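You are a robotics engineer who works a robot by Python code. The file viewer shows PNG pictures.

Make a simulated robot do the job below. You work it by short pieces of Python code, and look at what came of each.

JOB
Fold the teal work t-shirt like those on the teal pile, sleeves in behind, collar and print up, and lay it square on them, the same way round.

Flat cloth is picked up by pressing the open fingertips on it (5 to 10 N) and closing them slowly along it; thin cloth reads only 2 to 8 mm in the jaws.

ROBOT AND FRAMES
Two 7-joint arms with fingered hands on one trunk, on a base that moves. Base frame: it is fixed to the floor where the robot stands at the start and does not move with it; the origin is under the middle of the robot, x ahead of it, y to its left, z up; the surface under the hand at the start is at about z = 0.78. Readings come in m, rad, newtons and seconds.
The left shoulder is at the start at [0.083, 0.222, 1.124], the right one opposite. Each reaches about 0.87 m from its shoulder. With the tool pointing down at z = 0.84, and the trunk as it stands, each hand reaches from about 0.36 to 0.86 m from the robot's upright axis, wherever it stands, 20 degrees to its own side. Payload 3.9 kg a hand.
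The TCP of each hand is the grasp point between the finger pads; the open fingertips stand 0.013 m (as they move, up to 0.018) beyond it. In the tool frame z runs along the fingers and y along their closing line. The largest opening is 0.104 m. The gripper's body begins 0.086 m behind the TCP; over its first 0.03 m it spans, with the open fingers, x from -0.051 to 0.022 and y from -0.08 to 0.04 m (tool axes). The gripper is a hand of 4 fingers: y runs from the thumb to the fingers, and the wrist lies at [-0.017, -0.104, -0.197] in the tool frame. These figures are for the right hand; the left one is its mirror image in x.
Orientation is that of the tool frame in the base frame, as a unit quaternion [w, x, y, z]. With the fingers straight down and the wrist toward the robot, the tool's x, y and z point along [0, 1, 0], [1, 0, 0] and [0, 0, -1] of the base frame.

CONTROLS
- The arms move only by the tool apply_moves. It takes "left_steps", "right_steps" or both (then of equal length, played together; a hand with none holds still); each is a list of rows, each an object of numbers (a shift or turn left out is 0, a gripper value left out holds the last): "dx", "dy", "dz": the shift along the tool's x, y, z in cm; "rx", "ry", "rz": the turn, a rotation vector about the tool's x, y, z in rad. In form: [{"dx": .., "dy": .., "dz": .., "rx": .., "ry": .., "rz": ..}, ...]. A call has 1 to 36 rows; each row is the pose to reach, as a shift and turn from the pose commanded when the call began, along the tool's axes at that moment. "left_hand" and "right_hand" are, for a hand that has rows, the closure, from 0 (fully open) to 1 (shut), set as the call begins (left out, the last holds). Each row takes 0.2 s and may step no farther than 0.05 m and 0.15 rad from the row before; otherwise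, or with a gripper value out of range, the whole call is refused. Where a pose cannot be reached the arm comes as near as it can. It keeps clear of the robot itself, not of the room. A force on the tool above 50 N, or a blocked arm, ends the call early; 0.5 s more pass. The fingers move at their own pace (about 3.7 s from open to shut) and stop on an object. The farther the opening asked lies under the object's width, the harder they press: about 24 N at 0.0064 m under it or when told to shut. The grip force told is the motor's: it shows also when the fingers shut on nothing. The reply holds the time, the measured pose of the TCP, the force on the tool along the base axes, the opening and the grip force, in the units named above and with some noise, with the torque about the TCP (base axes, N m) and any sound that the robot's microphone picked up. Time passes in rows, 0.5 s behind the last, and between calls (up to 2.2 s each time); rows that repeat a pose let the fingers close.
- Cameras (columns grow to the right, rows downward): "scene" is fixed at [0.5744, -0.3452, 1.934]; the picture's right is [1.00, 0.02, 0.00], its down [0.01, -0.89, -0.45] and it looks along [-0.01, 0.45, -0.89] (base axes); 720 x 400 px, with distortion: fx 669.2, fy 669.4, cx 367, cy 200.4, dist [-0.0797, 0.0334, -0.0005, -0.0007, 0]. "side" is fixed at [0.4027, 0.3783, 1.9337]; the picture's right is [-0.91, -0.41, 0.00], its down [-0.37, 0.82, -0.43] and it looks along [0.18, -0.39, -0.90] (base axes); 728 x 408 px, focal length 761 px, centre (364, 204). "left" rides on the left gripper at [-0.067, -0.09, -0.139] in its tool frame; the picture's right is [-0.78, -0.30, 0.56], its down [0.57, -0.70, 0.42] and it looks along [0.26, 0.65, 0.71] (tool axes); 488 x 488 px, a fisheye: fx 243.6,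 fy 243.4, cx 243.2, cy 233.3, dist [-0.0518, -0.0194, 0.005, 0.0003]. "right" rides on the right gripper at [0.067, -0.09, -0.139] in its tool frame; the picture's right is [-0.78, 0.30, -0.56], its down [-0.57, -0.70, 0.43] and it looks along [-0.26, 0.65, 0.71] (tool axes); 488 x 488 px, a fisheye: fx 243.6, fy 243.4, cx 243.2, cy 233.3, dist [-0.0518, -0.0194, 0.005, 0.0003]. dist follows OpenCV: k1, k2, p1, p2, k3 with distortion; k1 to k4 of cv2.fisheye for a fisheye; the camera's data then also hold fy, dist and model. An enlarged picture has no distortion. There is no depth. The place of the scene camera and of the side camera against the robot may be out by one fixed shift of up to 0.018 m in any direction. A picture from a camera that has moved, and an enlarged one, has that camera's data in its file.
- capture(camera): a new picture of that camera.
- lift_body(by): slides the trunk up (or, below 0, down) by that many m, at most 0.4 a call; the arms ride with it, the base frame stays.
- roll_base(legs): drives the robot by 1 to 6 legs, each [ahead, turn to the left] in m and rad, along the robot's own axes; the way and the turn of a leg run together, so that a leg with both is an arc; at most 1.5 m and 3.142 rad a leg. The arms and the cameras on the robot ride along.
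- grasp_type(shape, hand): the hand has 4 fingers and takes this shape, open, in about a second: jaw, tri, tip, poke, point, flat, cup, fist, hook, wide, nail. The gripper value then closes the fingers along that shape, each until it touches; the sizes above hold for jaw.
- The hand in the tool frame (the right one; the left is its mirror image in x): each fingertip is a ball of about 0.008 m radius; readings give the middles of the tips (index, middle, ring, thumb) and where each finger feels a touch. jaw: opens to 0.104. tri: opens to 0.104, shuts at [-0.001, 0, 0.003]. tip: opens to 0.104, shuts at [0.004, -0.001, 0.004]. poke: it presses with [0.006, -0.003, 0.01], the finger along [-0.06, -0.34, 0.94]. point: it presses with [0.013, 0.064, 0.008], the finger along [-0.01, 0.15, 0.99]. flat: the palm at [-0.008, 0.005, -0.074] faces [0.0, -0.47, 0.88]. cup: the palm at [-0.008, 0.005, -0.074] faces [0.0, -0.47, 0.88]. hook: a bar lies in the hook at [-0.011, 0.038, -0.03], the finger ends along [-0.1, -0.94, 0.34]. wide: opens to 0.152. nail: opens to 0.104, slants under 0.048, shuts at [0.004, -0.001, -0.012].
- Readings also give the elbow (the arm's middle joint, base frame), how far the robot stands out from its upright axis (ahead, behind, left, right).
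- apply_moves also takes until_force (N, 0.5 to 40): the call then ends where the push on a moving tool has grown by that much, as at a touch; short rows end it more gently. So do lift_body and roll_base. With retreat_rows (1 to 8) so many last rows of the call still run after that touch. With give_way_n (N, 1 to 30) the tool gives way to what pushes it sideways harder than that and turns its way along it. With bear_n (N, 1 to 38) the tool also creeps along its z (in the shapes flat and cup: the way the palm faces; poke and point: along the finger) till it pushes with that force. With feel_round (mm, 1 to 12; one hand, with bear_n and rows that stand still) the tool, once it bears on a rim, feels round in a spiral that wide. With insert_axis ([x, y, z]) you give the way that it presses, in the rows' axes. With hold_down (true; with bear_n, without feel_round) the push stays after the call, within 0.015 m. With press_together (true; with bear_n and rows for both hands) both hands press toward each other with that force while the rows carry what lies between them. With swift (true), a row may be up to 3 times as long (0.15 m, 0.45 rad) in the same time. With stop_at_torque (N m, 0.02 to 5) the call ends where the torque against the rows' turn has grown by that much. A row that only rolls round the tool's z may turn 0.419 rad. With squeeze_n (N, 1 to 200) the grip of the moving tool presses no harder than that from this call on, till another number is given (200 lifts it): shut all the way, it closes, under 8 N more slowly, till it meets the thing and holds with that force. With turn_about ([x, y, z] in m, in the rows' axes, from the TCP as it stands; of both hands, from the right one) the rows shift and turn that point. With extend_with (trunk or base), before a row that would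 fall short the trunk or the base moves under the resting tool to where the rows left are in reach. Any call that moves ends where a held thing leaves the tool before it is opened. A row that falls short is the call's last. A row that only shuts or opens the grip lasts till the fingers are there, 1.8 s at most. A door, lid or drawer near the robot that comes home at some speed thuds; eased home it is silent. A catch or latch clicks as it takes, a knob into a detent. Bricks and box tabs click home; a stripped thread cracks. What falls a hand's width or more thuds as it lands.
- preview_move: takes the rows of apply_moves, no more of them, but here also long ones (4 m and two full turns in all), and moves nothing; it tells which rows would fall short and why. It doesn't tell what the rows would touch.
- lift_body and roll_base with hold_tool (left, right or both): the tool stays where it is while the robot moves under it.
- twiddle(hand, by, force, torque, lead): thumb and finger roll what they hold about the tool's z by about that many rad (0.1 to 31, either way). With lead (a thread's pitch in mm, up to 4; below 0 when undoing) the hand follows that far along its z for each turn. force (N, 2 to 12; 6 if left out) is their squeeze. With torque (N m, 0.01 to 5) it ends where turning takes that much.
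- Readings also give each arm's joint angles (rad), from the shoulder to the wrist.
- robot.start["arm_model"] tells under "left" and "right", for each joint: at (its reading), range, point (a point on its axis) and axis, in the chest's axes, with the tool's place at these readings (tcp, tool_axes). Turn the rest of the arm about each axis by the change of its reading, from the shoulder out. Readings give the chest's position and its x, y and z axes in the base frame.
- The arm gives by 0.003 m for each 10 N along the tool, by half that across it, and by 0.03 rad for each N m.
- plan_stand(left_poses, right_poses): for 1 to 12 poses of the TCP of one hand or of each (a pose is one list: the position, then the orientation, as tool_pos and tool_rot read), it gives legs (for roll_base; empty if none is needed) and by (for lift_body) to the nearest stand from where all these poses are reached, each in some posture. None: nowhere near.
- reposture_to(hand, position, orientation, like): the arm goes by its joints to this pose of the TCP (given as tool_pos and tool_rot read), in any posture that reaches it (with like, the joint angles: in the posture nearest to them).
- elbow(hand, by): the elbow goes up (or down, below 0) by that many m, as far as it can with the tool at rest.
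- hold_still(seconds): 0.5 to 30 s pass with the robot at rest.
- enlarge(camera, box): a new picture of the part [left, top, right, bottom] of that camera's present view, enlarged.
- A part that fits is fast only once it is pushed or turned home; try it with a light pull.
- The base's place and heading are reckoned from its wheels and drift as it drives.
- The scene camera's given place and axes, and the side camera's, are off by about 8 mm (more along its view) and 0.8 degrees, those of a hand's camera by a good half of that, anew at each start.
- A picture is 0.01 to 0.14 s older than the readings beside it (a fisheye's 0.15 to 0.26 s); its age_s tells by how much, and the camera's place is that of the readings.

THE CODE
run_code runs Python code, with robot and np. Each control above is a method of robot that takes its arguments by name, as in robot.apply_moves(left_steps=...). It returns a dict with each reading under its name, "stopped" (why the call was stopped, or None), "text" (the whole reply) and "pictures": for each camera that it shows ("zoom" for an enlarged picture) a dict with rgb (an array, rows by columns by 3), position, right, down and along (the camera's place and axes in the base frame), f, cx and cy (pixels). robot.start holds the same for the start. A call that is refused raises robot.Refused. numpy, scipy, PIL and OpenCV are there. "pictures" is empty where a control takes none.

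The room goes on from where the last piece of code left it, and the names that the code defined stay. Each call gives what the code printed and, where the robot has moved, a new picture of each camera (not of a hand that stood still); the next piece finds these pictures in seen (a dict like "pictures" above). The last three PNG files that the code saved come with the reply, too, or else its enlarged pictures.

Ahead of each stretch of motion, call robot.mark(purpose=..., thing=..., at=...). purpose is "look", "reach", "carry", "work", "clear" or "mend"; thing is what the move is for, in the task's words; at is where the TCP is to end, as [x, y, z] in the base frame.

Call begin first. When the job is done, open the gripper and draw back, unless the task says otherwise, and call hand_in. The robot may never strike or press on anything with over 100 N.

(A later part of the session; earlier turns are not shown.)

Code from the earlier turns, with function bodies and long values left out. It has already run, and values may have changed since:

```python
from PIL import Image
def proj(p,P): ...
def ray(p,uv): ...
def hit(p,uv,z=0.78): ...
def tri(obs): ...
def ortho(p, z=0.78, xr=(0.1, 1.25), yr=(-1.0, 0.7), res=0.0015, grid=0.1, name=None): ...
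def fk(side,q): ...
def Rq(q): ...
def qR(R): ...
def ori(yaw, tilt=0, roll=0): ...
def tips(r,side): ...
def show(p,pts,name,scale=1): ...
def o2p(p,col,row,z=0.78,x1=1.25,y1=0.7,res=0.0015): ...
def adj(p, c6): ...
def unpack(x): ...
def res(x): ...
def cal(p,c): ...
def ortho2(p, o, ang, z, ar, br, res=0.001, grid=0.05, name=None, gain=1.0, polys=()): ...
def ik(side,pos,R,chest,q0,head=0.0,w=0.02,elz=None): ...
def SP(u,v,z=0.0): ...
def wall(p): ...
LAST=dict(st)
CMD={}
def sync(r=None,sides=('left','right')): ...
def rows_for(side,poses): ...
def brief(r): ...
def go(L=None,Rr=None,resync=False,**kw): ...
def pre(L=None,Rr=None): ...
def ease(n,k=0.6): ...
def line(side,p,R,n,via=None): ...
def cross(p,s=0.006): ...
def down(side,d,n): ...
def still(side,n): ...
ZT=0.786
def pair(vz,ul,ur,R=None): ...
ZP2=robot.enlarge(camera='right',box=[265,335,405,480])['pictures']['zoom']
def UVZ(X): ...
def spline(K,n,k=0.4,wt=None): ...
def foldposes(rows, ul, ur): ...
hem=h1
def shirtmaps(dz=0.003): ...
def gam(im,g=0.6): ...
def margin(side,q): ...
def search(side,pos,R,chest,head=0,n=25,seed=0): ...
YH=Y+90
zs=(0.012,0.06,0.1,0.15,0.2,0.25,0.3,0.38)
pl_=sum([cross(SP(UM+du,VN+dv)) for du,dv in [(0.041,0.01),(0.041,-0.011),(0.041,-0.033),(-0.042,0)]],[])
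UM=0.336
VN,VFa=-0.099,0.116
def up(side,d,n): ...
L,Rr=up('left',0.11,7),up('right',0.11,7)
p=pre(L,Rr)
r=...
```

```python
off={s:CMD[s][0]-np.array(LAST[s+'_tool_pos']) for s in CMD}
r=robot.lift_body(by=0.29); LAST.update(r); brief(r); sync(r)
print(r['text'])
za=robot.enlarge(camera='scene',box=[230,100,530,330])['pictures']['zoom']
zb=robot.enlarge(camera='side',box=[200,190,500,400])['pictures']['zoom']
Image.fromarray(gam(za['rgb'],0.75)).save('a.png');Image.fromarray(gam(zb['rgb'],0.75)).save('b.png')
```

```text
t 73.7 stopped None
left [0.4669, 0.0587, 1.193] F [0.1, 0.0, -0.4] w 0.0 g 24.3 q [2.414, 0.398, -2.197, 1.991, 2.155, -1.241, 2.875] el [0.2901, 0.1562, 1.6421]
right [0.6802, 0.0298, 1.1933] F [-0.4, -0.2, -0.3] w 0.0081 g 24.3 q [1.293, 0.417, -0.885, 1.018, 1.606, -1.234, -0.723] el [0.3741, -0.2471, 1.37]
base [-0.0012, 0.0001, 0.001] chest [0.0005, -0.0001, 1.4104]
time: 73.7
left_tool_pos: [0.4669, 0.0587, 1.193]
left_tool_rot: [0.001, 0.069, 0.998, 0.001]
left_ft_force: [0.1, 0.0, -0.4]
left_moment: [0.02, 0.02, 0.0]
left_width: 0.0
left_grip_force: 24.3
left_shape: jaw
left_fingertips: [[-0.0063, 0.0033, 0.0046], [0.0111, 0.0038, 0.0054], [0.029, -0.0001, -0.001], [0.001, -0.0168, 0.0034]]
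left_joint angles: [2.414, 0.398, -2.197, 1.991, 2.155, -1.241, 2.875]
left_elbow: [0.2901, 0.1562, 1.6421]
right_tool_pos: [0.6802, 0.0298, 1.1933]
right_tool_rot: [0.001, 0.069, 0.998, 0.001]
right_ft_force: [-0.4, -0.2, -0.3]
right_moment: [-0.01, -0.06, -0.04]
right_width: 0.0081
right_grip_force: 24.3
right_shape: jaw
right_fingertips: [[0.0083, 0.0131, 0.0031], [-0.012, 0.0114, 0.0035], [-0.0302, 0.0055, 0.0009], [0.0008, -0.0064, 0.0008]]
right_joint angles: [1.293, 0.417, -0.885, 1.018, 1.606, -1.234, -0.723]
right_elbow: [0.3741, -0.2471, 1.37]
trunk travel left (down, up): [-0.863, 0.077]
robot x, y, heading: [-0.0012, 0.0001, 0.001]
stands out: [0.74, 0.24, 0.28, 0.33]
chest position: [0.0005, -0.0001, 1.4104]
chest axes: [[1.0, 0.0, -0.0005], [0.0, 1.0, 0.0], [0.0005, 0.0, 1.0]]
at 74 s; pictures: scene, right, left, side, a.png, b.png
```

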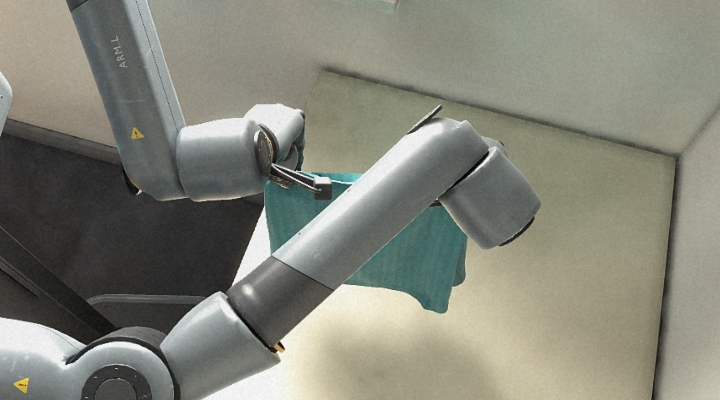

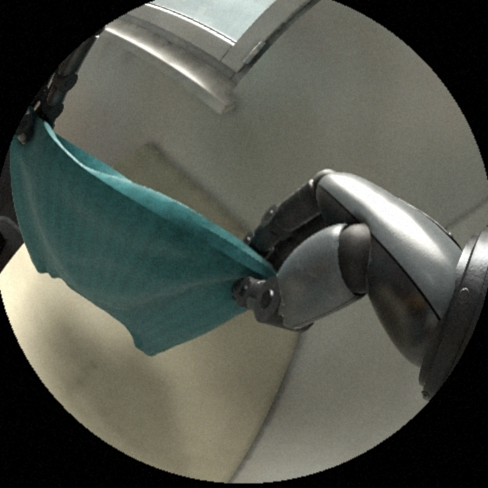

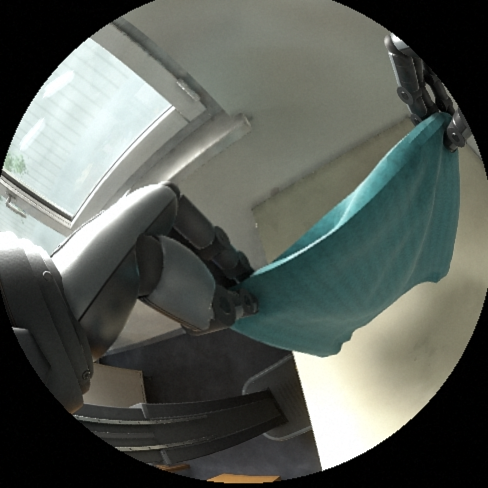

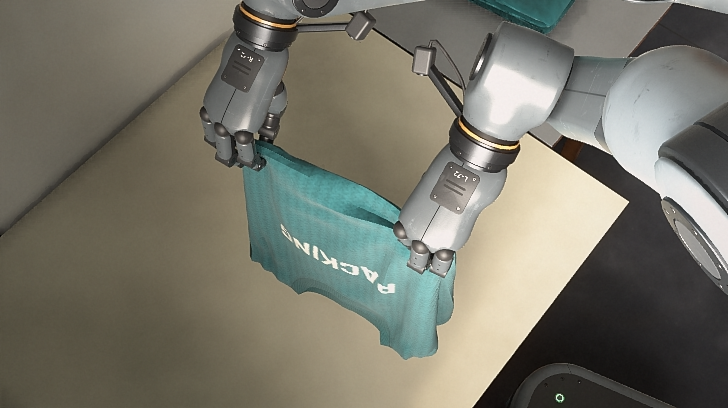

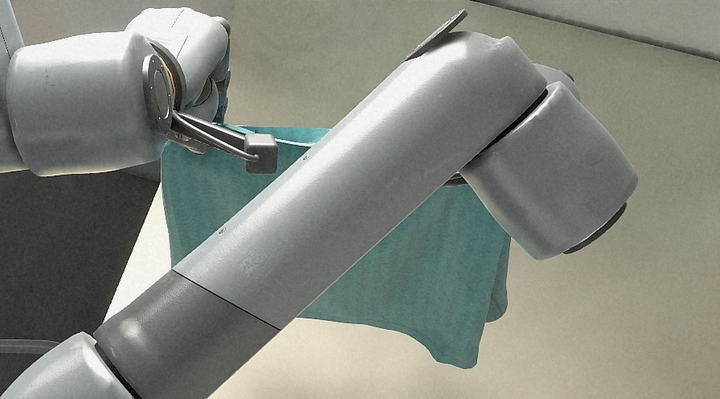

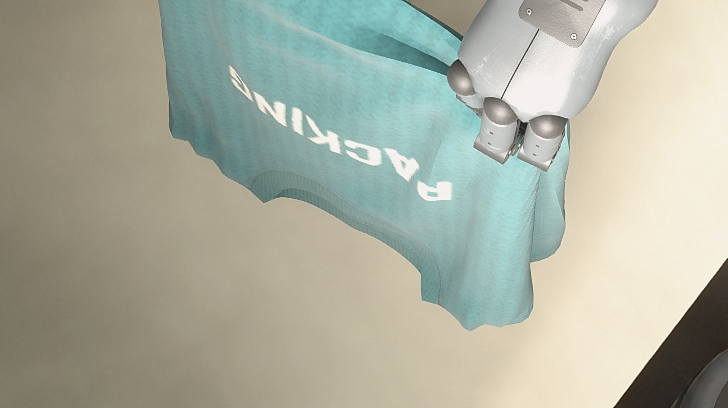

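```python
S6=dict(seen)
for nm,obs in dict(far=[(cal(S6['right'],'right'),(150,355)),(cal(S6['left'],'left'),(440,281)),(cal(S6['scene'],'scene'),(444,312))],
                   near=[(cal(S6['right'],'right'),(45,274)),(cal(S6['left'],'left'),(332,356))]).items():
    X,e=tri(obs); print(nm,UVZ(X),np.round(e,3))
for uv in [(266,202),(423,300),(171,137),(525,318),(470,330)]:
    print(uv,[UVZ(hit(cal(zb,'side'),[uv],z)[0]) for z in (0.87,0.89)])
PA=-6.0
def pframe(c,ang):
    ea=np.array([np.cos(np.radians(ang)),np.sin(np.radians(ang)),0]); return np.array([c[0],c[1],0.]),ea,np.array([ea[1],-ea[0],0])
o,ea,eb=pframe((0.62,-0.77),-5); PC=o-0.018*ea-0.015*eb; print('pile centre',PC)
PO,EA,EB=pframe(PC,PA)
def PP(a,b,z): return PO+a*EA+b*EB+[0,0,z]
HW=0.1075
for base,head in [((0.03,-0.58),-22),((0.03,-0.62),-18),((0.04,-0.55),-28)]:
    c=np.array([*base,1.41]); ql=np.array(LAST['left_joint angles']); qr=np.array(LAST['right_joint angles'])
    print(base,head)
    for a,z,yaw,tl in [(0,1.19,40,0),(0.08,1.18,15,0),(0.17,1.16,-6,5),(0.05,1.03,-6,15),(-0.07,0.91,-6,25),(-0.15,0.845,-6,25)]:
        cc=PP(a,0,z); d=np.array([-np.sin(np.radians(yaw)),np.cos(np.radians(yaw)),0])*HW
        ql,e,er,pl=ik('left',cc+d,ori(yaw,tl),c,ql,head); qr,e2,er2,pr=ik('right',cc-d,ori(yaw,tl),c,qr,head)
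        print('  ',np.round(ql,2),round(e,3),np.round(pl[3],2),'|',np.round(qr,2),round(e2,3),np.round(pr[3],2))
```

```text
far [0.285 0.139 0.072] [0.012 0.017 0.01 ]
near [ 0.308 -0.198 -0.197] [0.005 0.005]
(266, 202) [array([0.374, 0.066, 0.084]), array([0.379, 0.061, 0.104])]
(423, 300) [array([ 0.374, -0.074,  0.084]), array([ 0.379, -0.077,  0.104])]
(171, 137) [array([0.369, 0.158, 0.084]), array([0.374, 0.151, 0.104])]
(525, 318) [array([ 0.346, -0.144,  0.084]), array([ 0.352, -0.145,  0.104])]
(470, 330) [array([ 0.375, -0.115,  0.084]), array([ 0.38 , -0.117,  0.104])]
pile centre [ 0.60337583 -0.75348828  0.        ]
(0.03, -0.58) -22
   [ 2.45  0.51 -2.37  2.14  1.83 -1.03  2.67] 0.0 [ 0.36 -0.51  1.65] | [ 1.2   0.54 -0.91  1.24  1.39 -1.1  -0.28] 0.0 [ 0.26 -0.98  1.35]
   [ 2.28  0.69 -2.55  1.98  1.37 -0.79  2.28] 0.0 [ 0.41 -0.46  1.62] | [ 1.22  0.48 -0.97  1.14  1.11 -1.02  0.19] 0.0 [ 0.27 -0.97  1.35]
   [ 2.    0.73 -2.55  1.56  1.1  -0.49  1.94] 0.0 [ 0.46 -0.44  1.56] | [ 1.26  0.31 -1.04  0.88  0.82 -0.9   0.61] 0.0 [ 0.29 -0.92  1.35]
   [ 1.71  0.75 -2.48  1.83  0.31 -0.96  2.61] 0.0 [ 0.48 -0.42  1.48] | [ 0.65  0.51 -0.98  1.46  0.11 -0.78  0.97] 0.0 [ 0.16 -0.98  1.21]
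   [ 1.33  0.46 -2.52  1.75  0.13 -1.46  2.88] 0.0 [ 0.47 -0.46  1.35] | [ 0.03  0.33 -0.7   1.42 -0.76 -0.36  1.19] 0.0 [ 0.01 -0.89  1.13]
   [ 1.11  0.3  -2.54  1.62  0.13 -1.59  2.94] 0.0 [ 0.43 -0.48  1.27] | [-0.02  0.5  -0.83  1.33 -1.41 -0.35  2.  ] 0.0 [-0.02 -0.93  1.15]
(0.03, -0.62) -18
   [ 2.47  0.53 -2.39  2.2   1.76 -0.99  2.66] 0.0 [ 0.35 -0.52  1.66] | [ 1.13  0.6  -0.89  1.38  1.31 -1.11 -0.14] 0.0 [ 0.27 -1.02  1.34]
   [ 2.28  0.72 -2.55  2.    1.3  -0.77  2.26] 0.0 [ 0.4  -0.46  1.62] | [ 1.14  0.54 -0.93  1.29  1.   -1.07  0.32] 0.0 [ 0.28 -1.01  1.34]
   [ 2.01  0.72 -2.55  1.56  1.07 -0.45  1.92] 0.0 [ 0.45 -0.46  1.56] | [ 1.18  0.38 -1.    1.04  0.7  -0.98  0.73] 0.0 [ 0.3  -0.97  1.33]
   [ 1.69  0.79 -2.46  1.84  0.23 -0.93  2.58] 0.0 [ 0.47 -0.42  1.47] | [ 0.61  0.54 -0.99  1.53  0.04 -0.86  1.08] 0.0 [ 0.18 -1.02  1.21]
   [ 1.31  0.52 -2.51  1.76  0.01 -1.44  2.84] 0.0 [ 0.46 -0.45  1.34] | [ 0.2   0.57 -1.03  1.48 -0.84 -0.61  1.67] 0.0 [ 0.06 -1.    1.16]
   [ 1.08  0.37 -2.54  1.63 -0.   -1.58  2.9 ] 0.0 [ 0.43 -0.47  1.27] | [ 0.1   0.62 -1.12  1.39 -1.19 -0.63  2.04] 0.0 [ 0.02 -1.    1.16]
(0.04, -0.55) -28
   [ 2.46  0.53 -2.39  2.16  1.87 -1.05  2.71] 0.0 [ 0.38 -0.51  1.66] | [ 1.28  0.42 -0.93  1.08  1.46 -1.11 -0.41] 0.0 [ 0.25 -0.94  1.36]
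   [ 2.27  0.79 -2.55  2.04  1.34 -0.87  2.33] 0.0 [ 0.44 -0.44  1.62] | [ 1.3   0.36 -1.    0.98  1.2  -0.99  0.06] 0.0 [ 0.26 -0.93  1.36]
   [ 2.01  0.85 -2.55  1.65  1.04 -0.57  2.  ] 0.0 [ 0.48 -0.42  1.56] | [ 1.37  0.16 -1.11  0.64  0.98 -0.81  0.45] 0.0 [ 0.29 -0.87  1.36]
   [ 1.71  0.81 -2.5   1.9   0.34 -1.03  2.64] 0.0 [ 0.51 -0.42  1.48] | [ 0.69  0.42 -0.98  1.38  0.17 -0.73  0.85] 0.0 [ 0.15 -0.94  1.22]
   [ 1.32  0.47 -2.51  1.78  0.21 -1.52  2.92] 0.0 [ 0.49 -0.48  1.35] | [ 0.04  0.22 -0.64  1.39 -0.51 -0.3   0.8 ] 0.0 [ 0.01 -0.84  1.13]
   [ 1.1   0.29 -2.52  1.63  0.22 -1.64  2.98] 0.0 [ 0.45 -0.49  1.27] | [-0.21  0.08 -0.47  1.34 -0.64 -0.05  0.64] 0.0 [-0.04 -0.77  1.12]
at 74 s; pictures: none, as the robot has not moved
```

```python
robot.mark(purpose='carry',thing='folded teal work t-shirt, to the teal pile',at=PP(-0.15,0.1075,0.84).tolist())
r=robot.roll_base(legs=[[0,-1.52],[0.60,0],[0,1.17]]); LAST.update(r); sync(r); brief(r); print(r['text'][:300])
```

```text
t 85.2 stopped None
left [0.4517, -0.7114, 1.1939] F [0.2, 0.0, -0.5] w 0.0 g 23.9 q [2.414, 0.4, -2.196, 1.991, 2.154, -1.244, 2.875] el [0.3219, -0.5568, 1.6419]
right [0.6403, -0.8161, 1.1937] F [-0.2, -0.1, -0.5] w 0.0073 g 24.2 q [1.299, 0.412, -0.881, 1.007, 1.606, -1.243, -0.73] el [0.255, -0.962, 1.3699]
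base [-0.0047, -0.5984, -0.364] chest [-0.0042, -0.5975, 1.4106]
time: 85.2
left_tool_pos: [0.4517, -0.7114, 1.1939]
left_tool_rot: [0.001, 0.251, 0.968, 0.0]
left_ft_force: [0.2, 0.0, -0.5]
left_moment: [0.01, 0.02, -0.02]
left_width: 0.0
left_grip_force: 23.9
left_shape: jaw
left_fingertips: [[-0.0071, 0.0034, 0.0047], [0.0108, 0.0035, 0.006], [0.029, -0.0001,
at 85 s; pictures: scene, right, left, side
```

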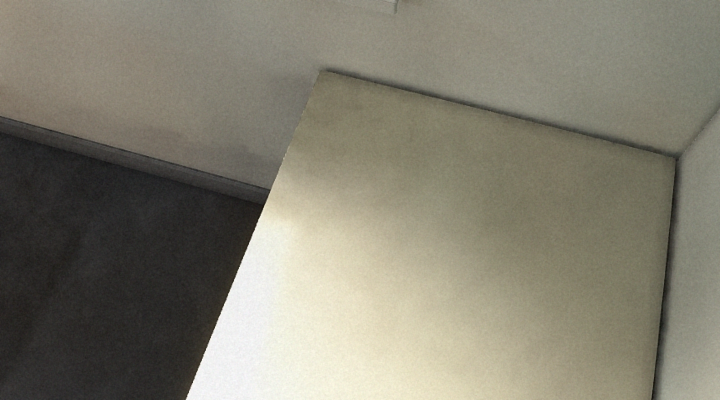

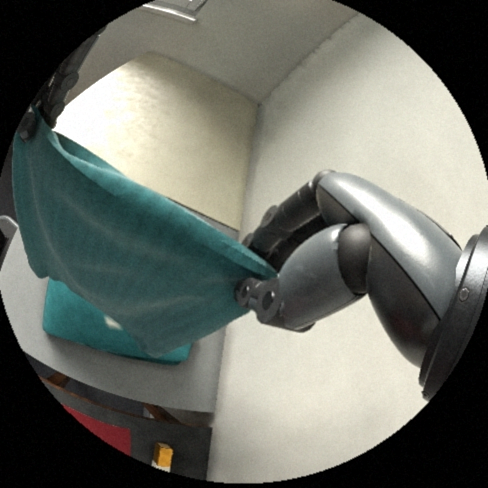

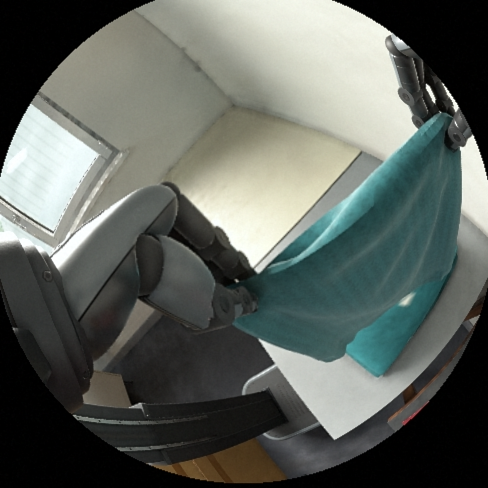

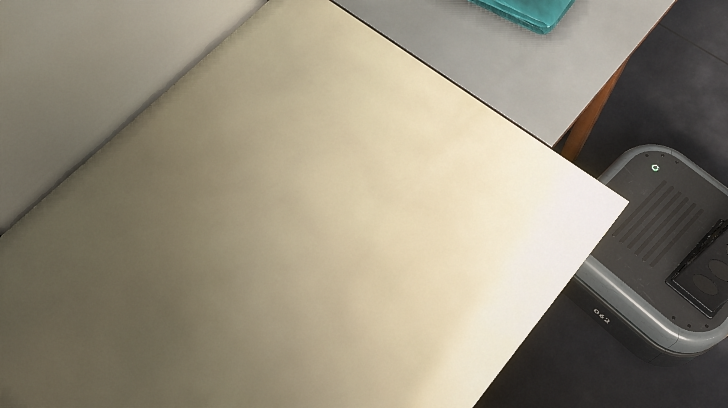

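```python
S7=dict(seen)
zr=robot.enlarge(camera='right',box=[20,260,240,440])['pictures']['zoom']
zl=robot.enlarge(camera='left',box=[300,230,480,440])['pictures']['zoom']
box=[PP(-0.168,-0.138,0),PP(0.168,-0.138,0),PP(0.168,0.138,0),PP(-0.168,0.138,0),PP(-0.168,-0.138,0)]
ortho2(cal(zr,'right'),PC,PA,0.815,(-0.42,0.35),(-0.42,0.3),res=0.0009,name='a.png',polys=[box],gain=1.2)
ortho2(cal(zl,'left'),PC,PA,0.815,(-0.42,0.35),(-0.42,0.3),res=0.0009,name='b.png',polys=[box],gain=1.2)
ortho2(cal(ZP2,'right'),PC,PA,0.815,(-0.42,0.35),(-0.42,0.3),res=0.0009,name='c.png',polys=[box])
```

```text
at 87 s; pictures: a.png, b.png, c.png
```

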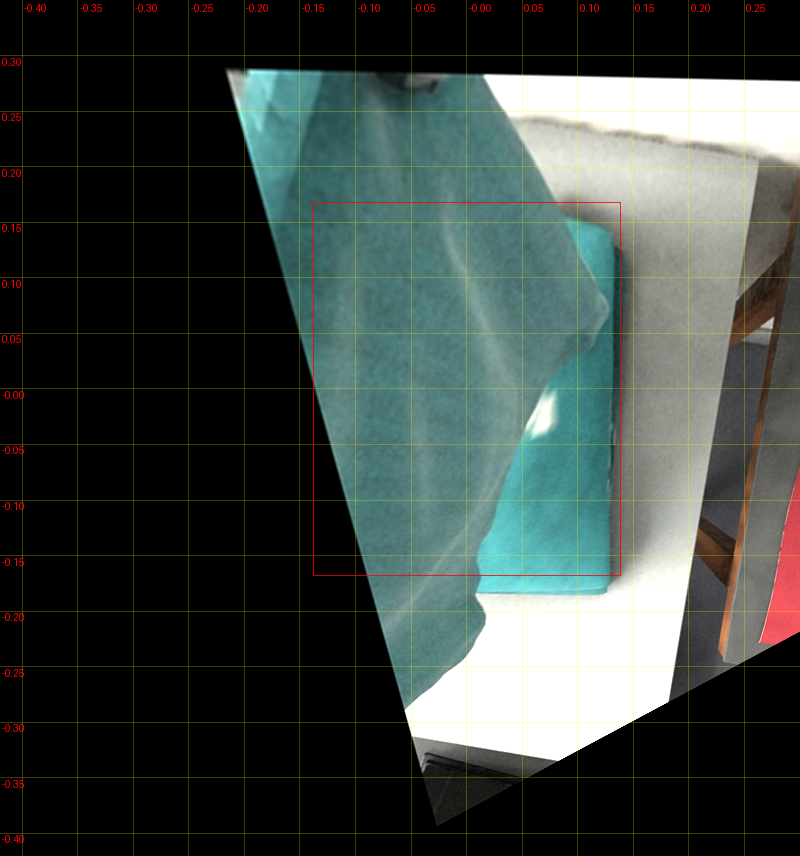

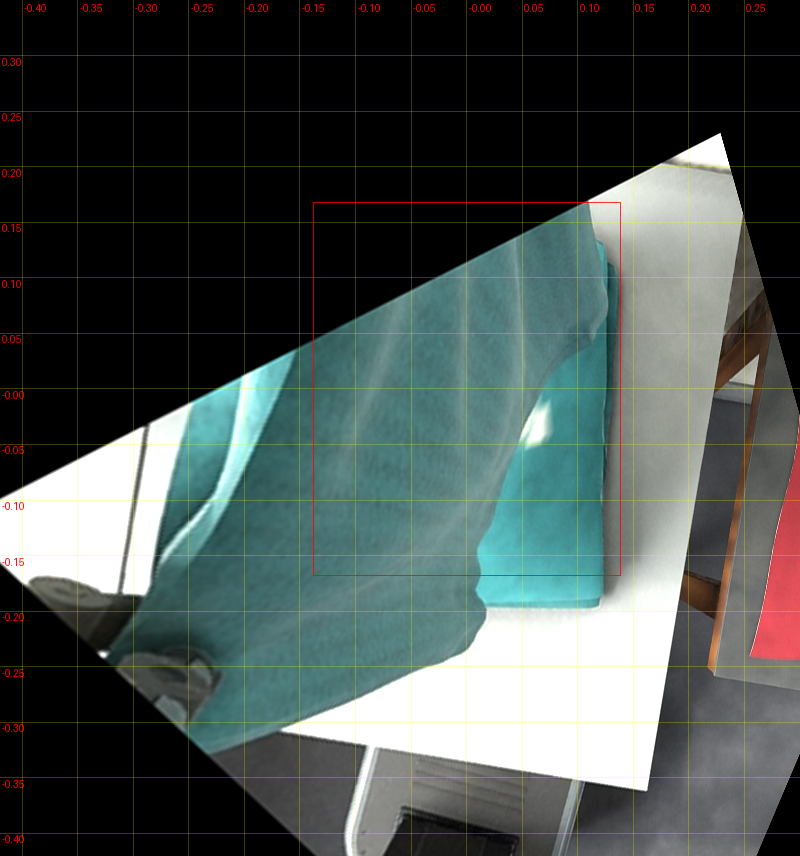

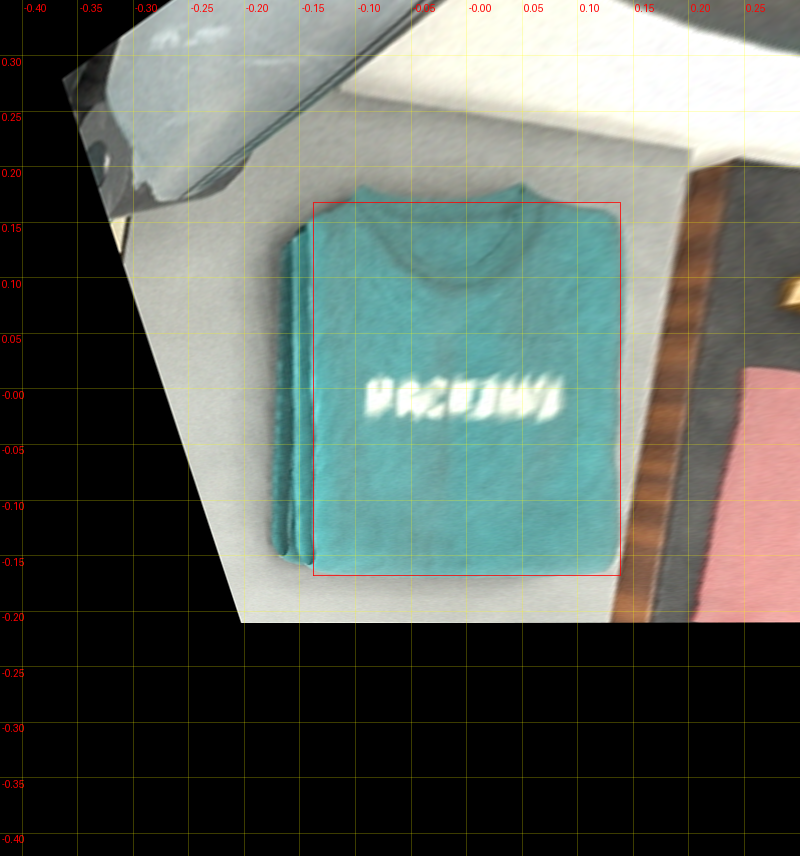

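```python
PC=PP(-0.02,-0.01,0); PA=-6.3; PO,EA,EB=pframe(PC,PA)
pl0,pr0=CMD['left'][0],CMD['right'][0]; c0=(pl0+pr0)/2; d0=(pl0-pr0)/2; HW=np.linalg.norm(d0[:2])+0.001
yaw0=np.degrees(np.arctan2(d0[1],d0[0]))-90; print(c0,HW,yaw0,np.degrees(np.arctan2(CMD['left'][1][1,1],CMD['left'][1][0,1])))
def both(c,yaw,tl):
    d=np.array([-np.sin(np.radians(yaw)),np.cos(np.radians(yaw)),0])*HW
    return (c+d,ori(yaw,tl)),(c-d,ori(yaw,tl))
c1=PP(0.15,0,1.185)
TP=[both(c0+(c1-c0)*a**1.5,yaw0+(PA-yaw0)*a,10*a) for a in np.minimum(ease(20,0.8),1)]
K=[(0.15,1.185,10),(0.175,1.165,15),(0.15,1.125,16),(0.05,1.02,20),(-0.05,0.92,25),(-0.105,0.868,28),(-0.14,0.845,28)]
LP=[both(PP(a,0,z),PA,tl) for a,z,tl in spline(K,16)]
p=pre([x[0] for x in TP+LP],[x[1] for x in TP+LP])
```

```text
[ 0.546   -0.76375  1.1938 ] 0.10885644394286324 60.96345481592627 60.927009424504185
every row is in reach
left fingertips at the last pose, as now bent (base frame): [[0.462, -0.625, 0.843], [0.464, -0.607, 0.842], [0.46, -0.589, 0.845], [0.446, -0.615, 0.836]]
right fingertips at the last pose, as now bent (base frame): [[0.446, -0.828, 0.847], [0.444, -0.847, 0.847], [0.435, -0.865, 0.848], [0.427, -0.834, 0.841]]
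at 87 s; pictures: scene, side
```

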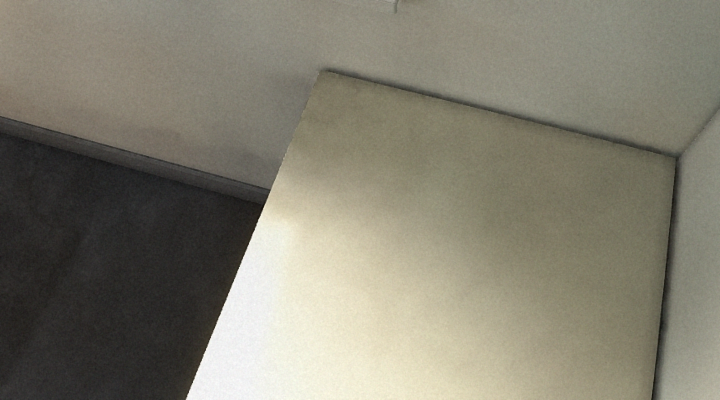

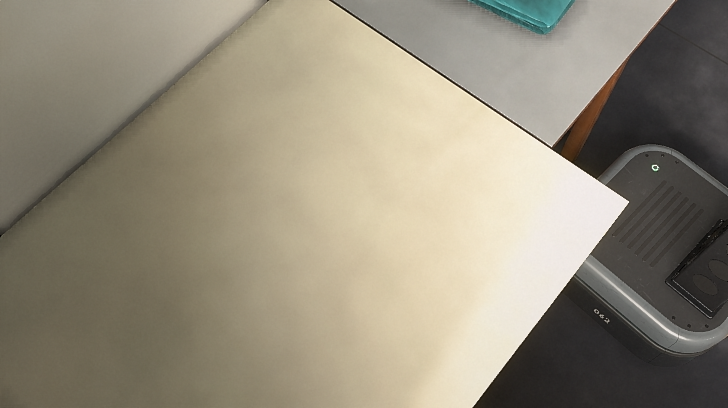

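```python
r=go([x[0] for x in TP],[x[1] for x in TP])
zr=robot.enlarge(camera='right',box=[20,230,280,488])['pictures']['zoom']
zl=robot.enlarge(camera='left',box=[208,230,468,488])['pictures']['zoom']
def pbox(): return [PP(-0.168,-0.138,0),PP(0.168,-0.138,0),PP(0.168,0.138,0),PP(-0.168,0.138,0),PP(-0.168,-0.138,0)]
ortho2(cal(zr,'right'),PC,PA,0.815,(-0.3,0.35),(-0.3,0.3),res=0.0009,name='a.png',polys=[pbox()],gain=1.2)
ortho2(cal(zl,'left'),PC,PA,0.815,(-0.3,0.35),(-0.3,0.3),res=0.0009,name='b.png',polys=[pbox()],gain=1.2)
```

```text
t 91.7 stopped None
left [0.7454, -0.6503, 1.1854] F [-0.1, -0.9, -0.4] w 0.0 g 24.1 q [1.78, 1.045, -2.14, 1.698, 0.799, -0.768, 1.81] el [0.4279, -0.3621, 1.5171]
right [0.7216, -0.8662, 1.1844] F [0.0, 0.8, 0.6] w 0.0073 g 23.9 q [1.194, 0.389, -1.028, 1.108, 0.651, -0.937, 0.78] el [0.246, -0.9599, 1.3339]
base [-0.0047, -0.5984, -0.364] chest [-0.0044, -0.598, 1.4107]
at 92 s; pictures: scene, right, left, side, a.png, b.png
```

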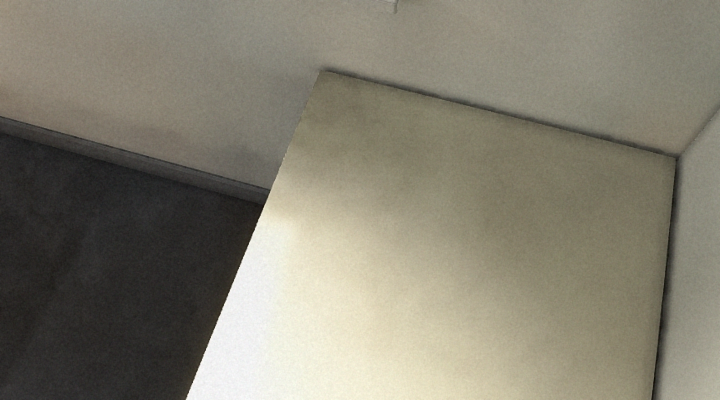

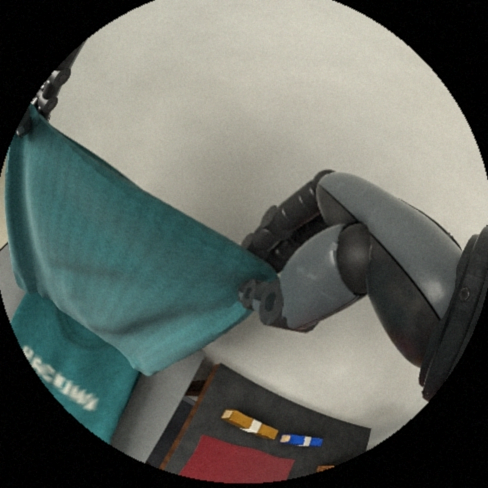

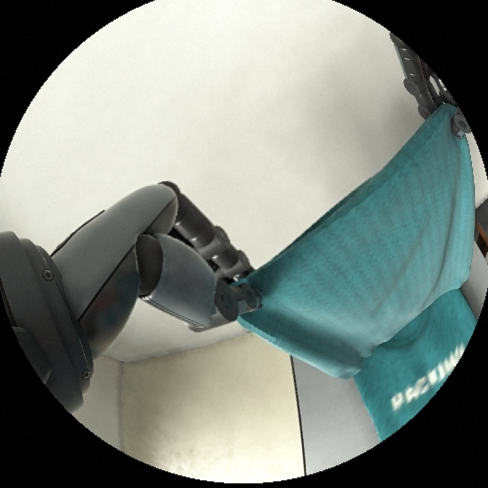

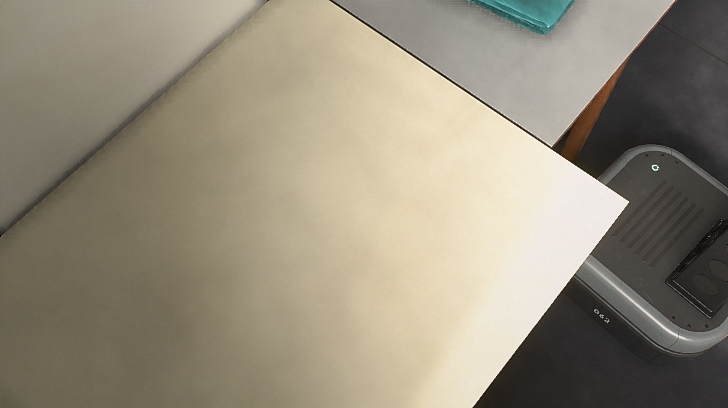

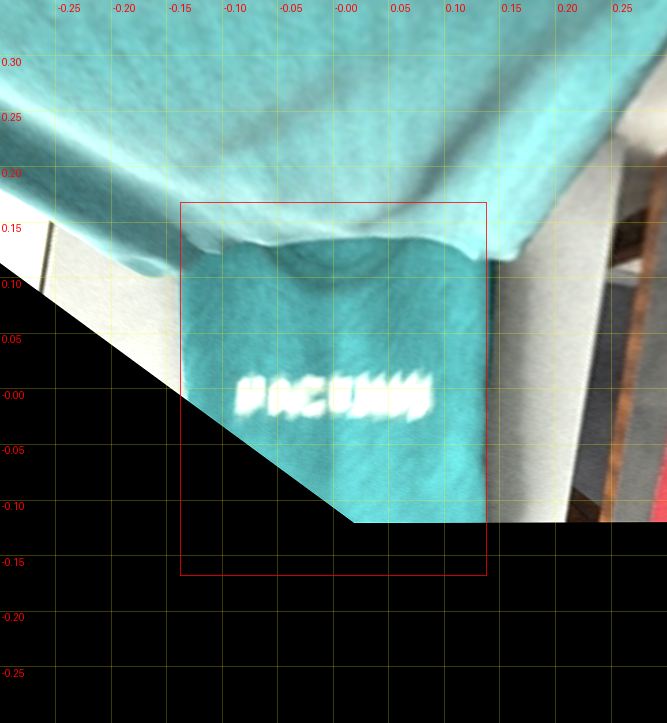

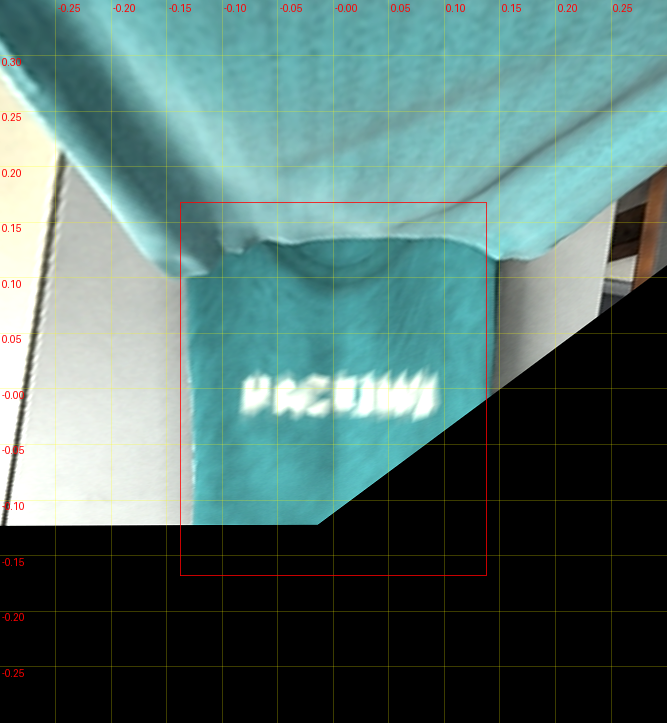

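```python
PC=PP(0.002,0.004,0); PO,EA,EB=pframe(PC,PA)
K=[(0.148,1.185,10),(0.178,1.155,16),(0.175,1.122,17),(0.135,1.085,18),(0.04,0.995,22),(-0.05,0.912,26),(-0.108,0.864,28)]
rows=spline(K,24); print(np.round(rows[:8],3))
LP=[both(PP(a,0,z),PA,tl) for a,z,tl in rows]
L,Rr=[x[0] for x in LP],[x[1] for x in LP]
p=pre(L,Rr)
def pilemaps(z=0.825,boxes=None):
    zr=robot.capture(camera='right')['pictures']['right']; zl=robot.capture(camera='left')['pictures']['left']
    a=ortho2(cal(zl,'left'),PC,PA,z,(-0.27,0.3),(-0.25,0.25),res=0.0009,polys=[pbox()],gain=1.1)
    b=ortho2(cal(zr,'right'),PC,PA,z,(-0.27,0.3),(-0.25,0.25),res=0.0009,polys=[pbox()],gain=1.1)
    Image.fromarray(np.hstack([np.array(a),np.array(b)])).save('a.png')
if 'every row' in p['text']:
    robot.mark(purpose='carry',thing='folded teal work t-shirt, lay it on the teal pile',at=PP(-0.14,HW,0.845).tolist())
    r=go(L,Rr)
    pilemaps()
    zs=robot.enlarge(camera='side',box=[450,0,600,84])['pictures']['zoom']; Image.fromarray(zs['rgb']).save('b.png')
```

```text
[[ 0.161  1.178 12.353]
 [ 0.173  1.168 14.501]
 [ 0.178  1.156 15.946]
 [ 0.177  1.139 16.581]
 [ 0.175  1.121 17.017]
 [ 0.165  1.107 17.39 ]
 [ 0.147  1.094 17.728]
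 [ 0.129  1.08  18.174]]
every row is in reach
left fingertips at the last pose, as now bent (base frame): [[0.496, -0.633, 0.862], [0.496, -0.615, 0.861], [0.494, -0.597, 0.865], [0.479, -0.627, 0.855]]
right fingertips at the last pose, as now bent (base frame): [[0.48, -0.836, 0.866], [0.478, -0.854, 0.866], [0.469, -0.873, 0.867], [0.461, -0.845, 0.861]]
t 98.1 stopped None
left [0.4902, -0.6256, 0.8644] F [0.3, -0.7, 0.1] w 0.0 g 23.5 q [0.806, 0.66, -2.087, 1.546, -0.365, -1.464, 2.557] el [0.3819, -0.3659, 1.244]
right [0.466, -0.8426, 0.8636] F [0.3, 0.4, 2.7] w 0.007 g 23.5 q [0.134, 0.456, -0.935, 1.251, -1.306, -0.447, 1.995] el [-0.003, -0.9492, 1.1451]
base [-0.0047, -0.5984, -0.364] chest [-0.0048, -0.5981, 1.4101]
at 98 s; pictures: scene, right, left, side, a.png, b.png
```

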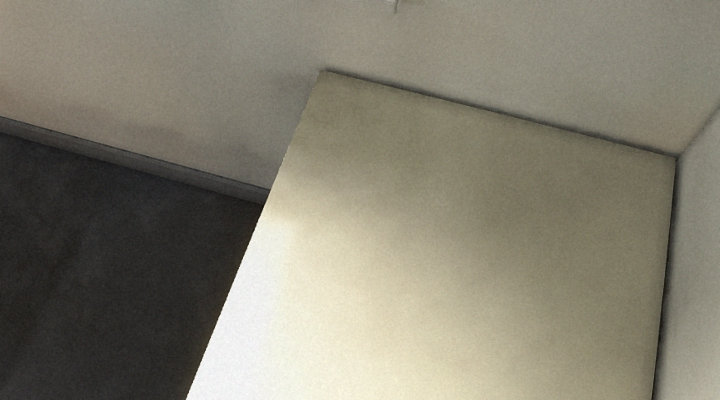

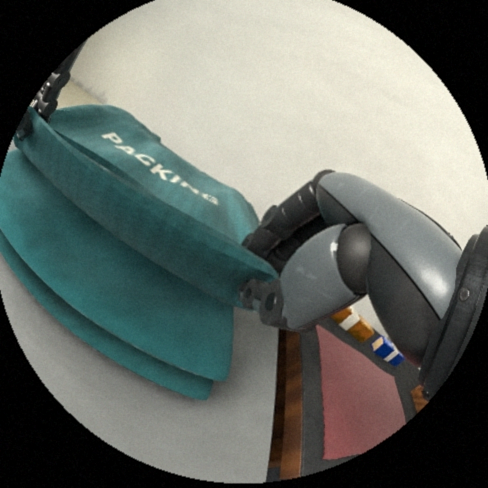

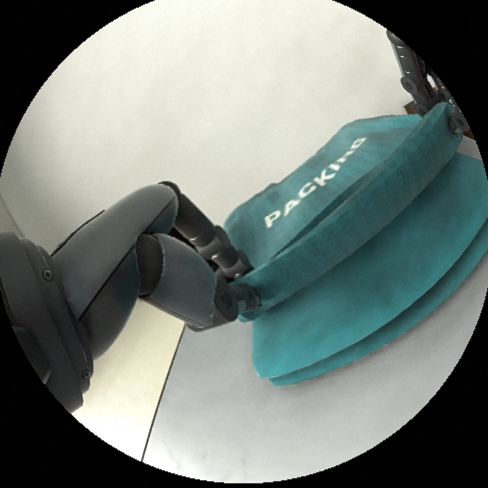

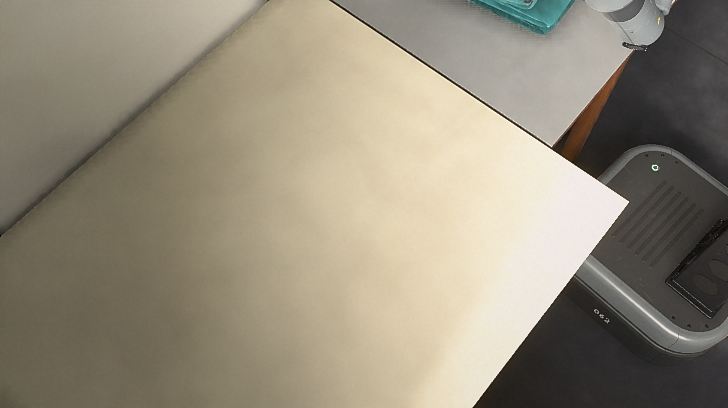

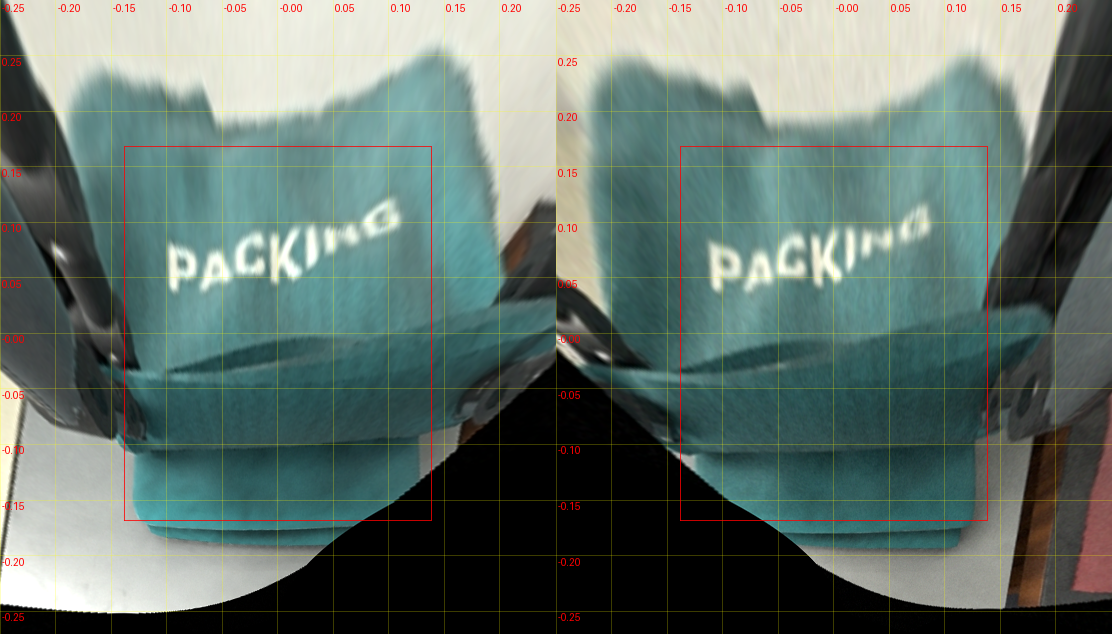

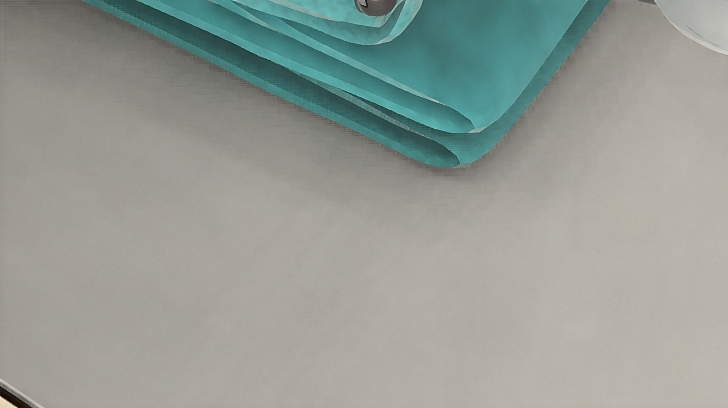

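```python
K=[(-0.108,0.864,28),(-0.125,0.852,27),(-0.141,0.843,25)]
LP=[both(PP(a,0,z),PA,tl) for a,z,tl in spline(K,5)]
r=go([x[0] for x in LP],[x[1] for x in LP],until_force=6)
pilemaps(0.84)
zs=robot.enlarge(camera='side',box=[450,0,600,84])['pictures']['zoom']; Image.fromarray(zs['rgb']).save('b.png')
```

```text
t 100.6 stopped stopped in row 5 (left hand): the force on the tool changed by as much as was asked; the commanded pose now lies on the row's line, as far along as the tool got
left [0.463, -0.6231, 0.8485] F [1.1, 0.0, 3.6] w 0.0 g 24.4 q [0.728, 0.642, -2.051, 1.531, -0.401, -1.47, 2.536] el [0.3668, -0.361, 1.227]
right [0.4378, -0.8389, 0.8457] F [0.3, 0.3, 3.5] w 0.007 g 24.1 q [0.084, 0.473, -0.944, 1.271, -1.311, -0.447, 1.995] el [-0.02, -0.949, 1.1441]
base [-0.0047, -0.5984, -0.364] chest [-0.0051, -0.5977, 1.4101]
at 101 s; pictures: scene, right, left, side, a.png, b.png
```

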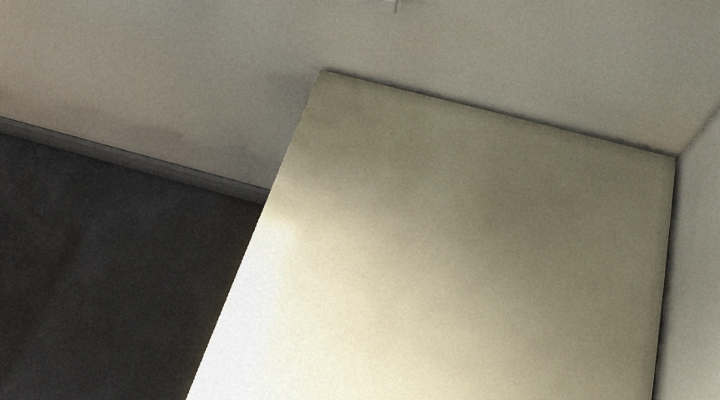

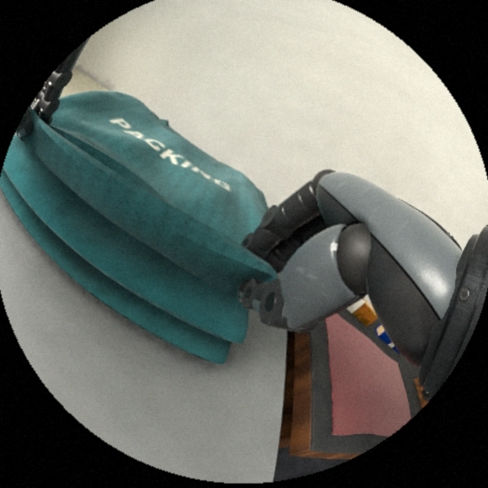

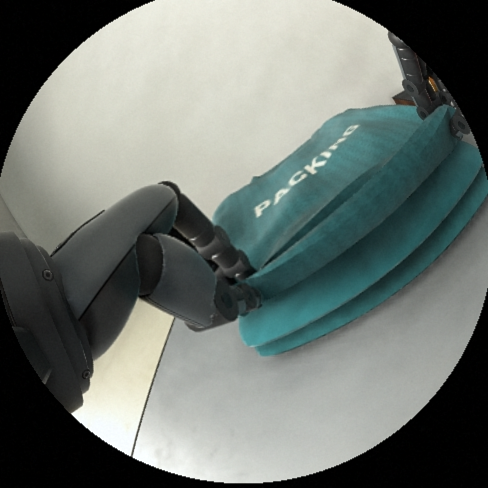

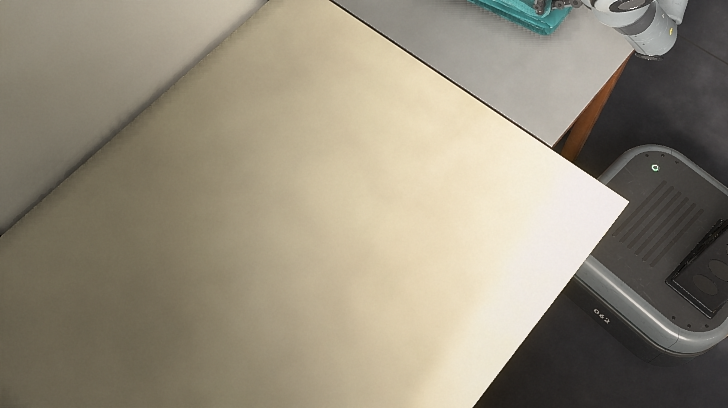

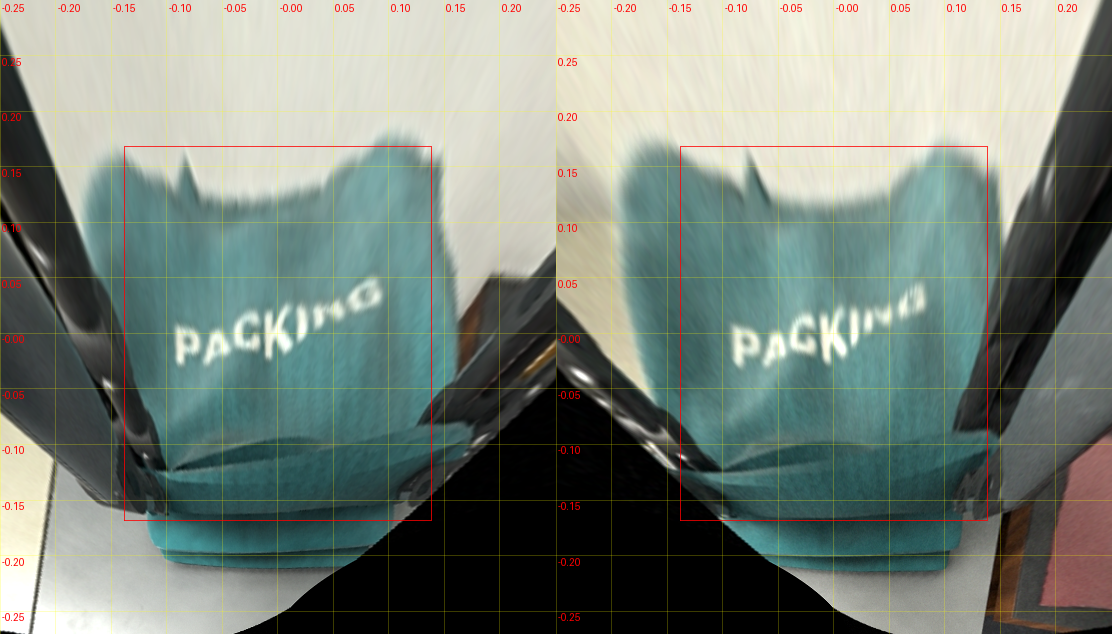

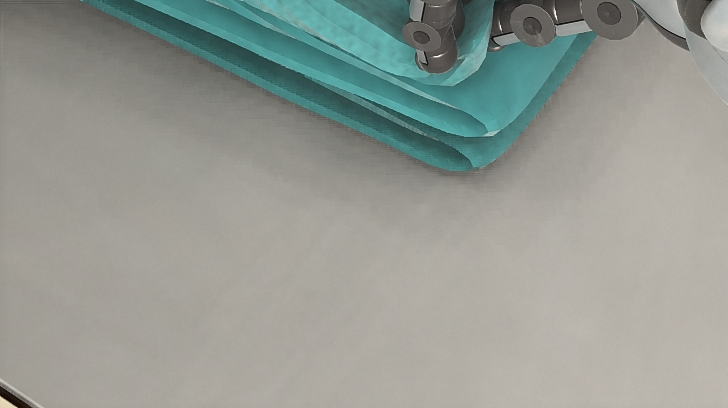

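```python
def both2(a,z,tl,hw):
    c=PP(a,0,z); return (c-EB*hw,ori(PA,tl)),(c+EB*hw,ori(PA,tl))
print([(np.array(LAST[s+'_tool_pos'])-PO)@EA for s in CMD])
K=[(-0.137,0.854,23,0),(-0.140,0.857,20,0),(-0.143,0.859,17,0),(-0.146,0.860,14,0),(-0.149,0.862,11,0),(-0.152,0.866,8,0),(-0.155,0.877,5,0),(-0.158,0.897,3,0.002),(-0.16,0.925,1,0.008),(-0.16,0.958,0,0.018),(-0.158,0.993,0,0.03),(-0.155,1.026,0,0.042),(-0.152,1.055,0,0.052),(-0.15,1.078,0,0.059),(-0.15,1.09,0,0.062)]
LP=[both2(a,z,tl,HW+e) for a,z,tl,e in K]
L,Rr=[x[0] for x in LP],[x[1] for x in LP]
p=pre(L,Rr)
if 'every row' in p['text']:
    robot.mark(purpose='clear',thing='folded teal work t-shirt on the teal pile',at=Rr[-1][0].tolist())
    r=go(L,Rr,left_hand=0,right_hand=0)
    pilemaps(0.835)
    zs=robot.enlarge(camera='side',box=[450,0,600,84])['pictures']['zoom']; Image.fromarray(zs['rgb']).save('b.png')
```

```text
[np.float64(-0.13578407785107477), np.float64(-0.13715122959509773)]
every row is in reach
left fingertips at the last pose, as now bent (base frame): [[0.462, -0.567, 1.083], [0.462, -0.549, 1.083], [0.461, -0.531, 1.088], [0.444, -0.561, 1.085]]
right fingertips at the last pose, as now bent (base frame): [[0.431, -0.892, 1.086], [0.43, -0.911, 1.085], [0.42, -0.929, 1.09], [0.412, -0.901, 1.09]]
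t 109.2 stopped None
left [0.4581, -0.559, 1.0879] F [-0.1, 0.0, 0.0] w 0.0931 g 0.1 q [-0.26, 0.25, -0.442, 2.4, -0.274, -1.557, 0.634] el [0.1119, -0.3418, 1.1298]
right [0.4185, -0.8979, 1.0897] F [0.2, -0.4, -0.1] w 0.0944 g 0.0 q [0.401, 0.981, -0.845, 2.246, 0.41, -1.211, 0.946] el [0.0111, -1.0789, 1.2568]
base [-0.0047, -0.5984, -0.364] chest [-0.0047, -0.5979, 1.4099]
at 110 s; pictures: scene, right, left, side, a.png, b.png
```

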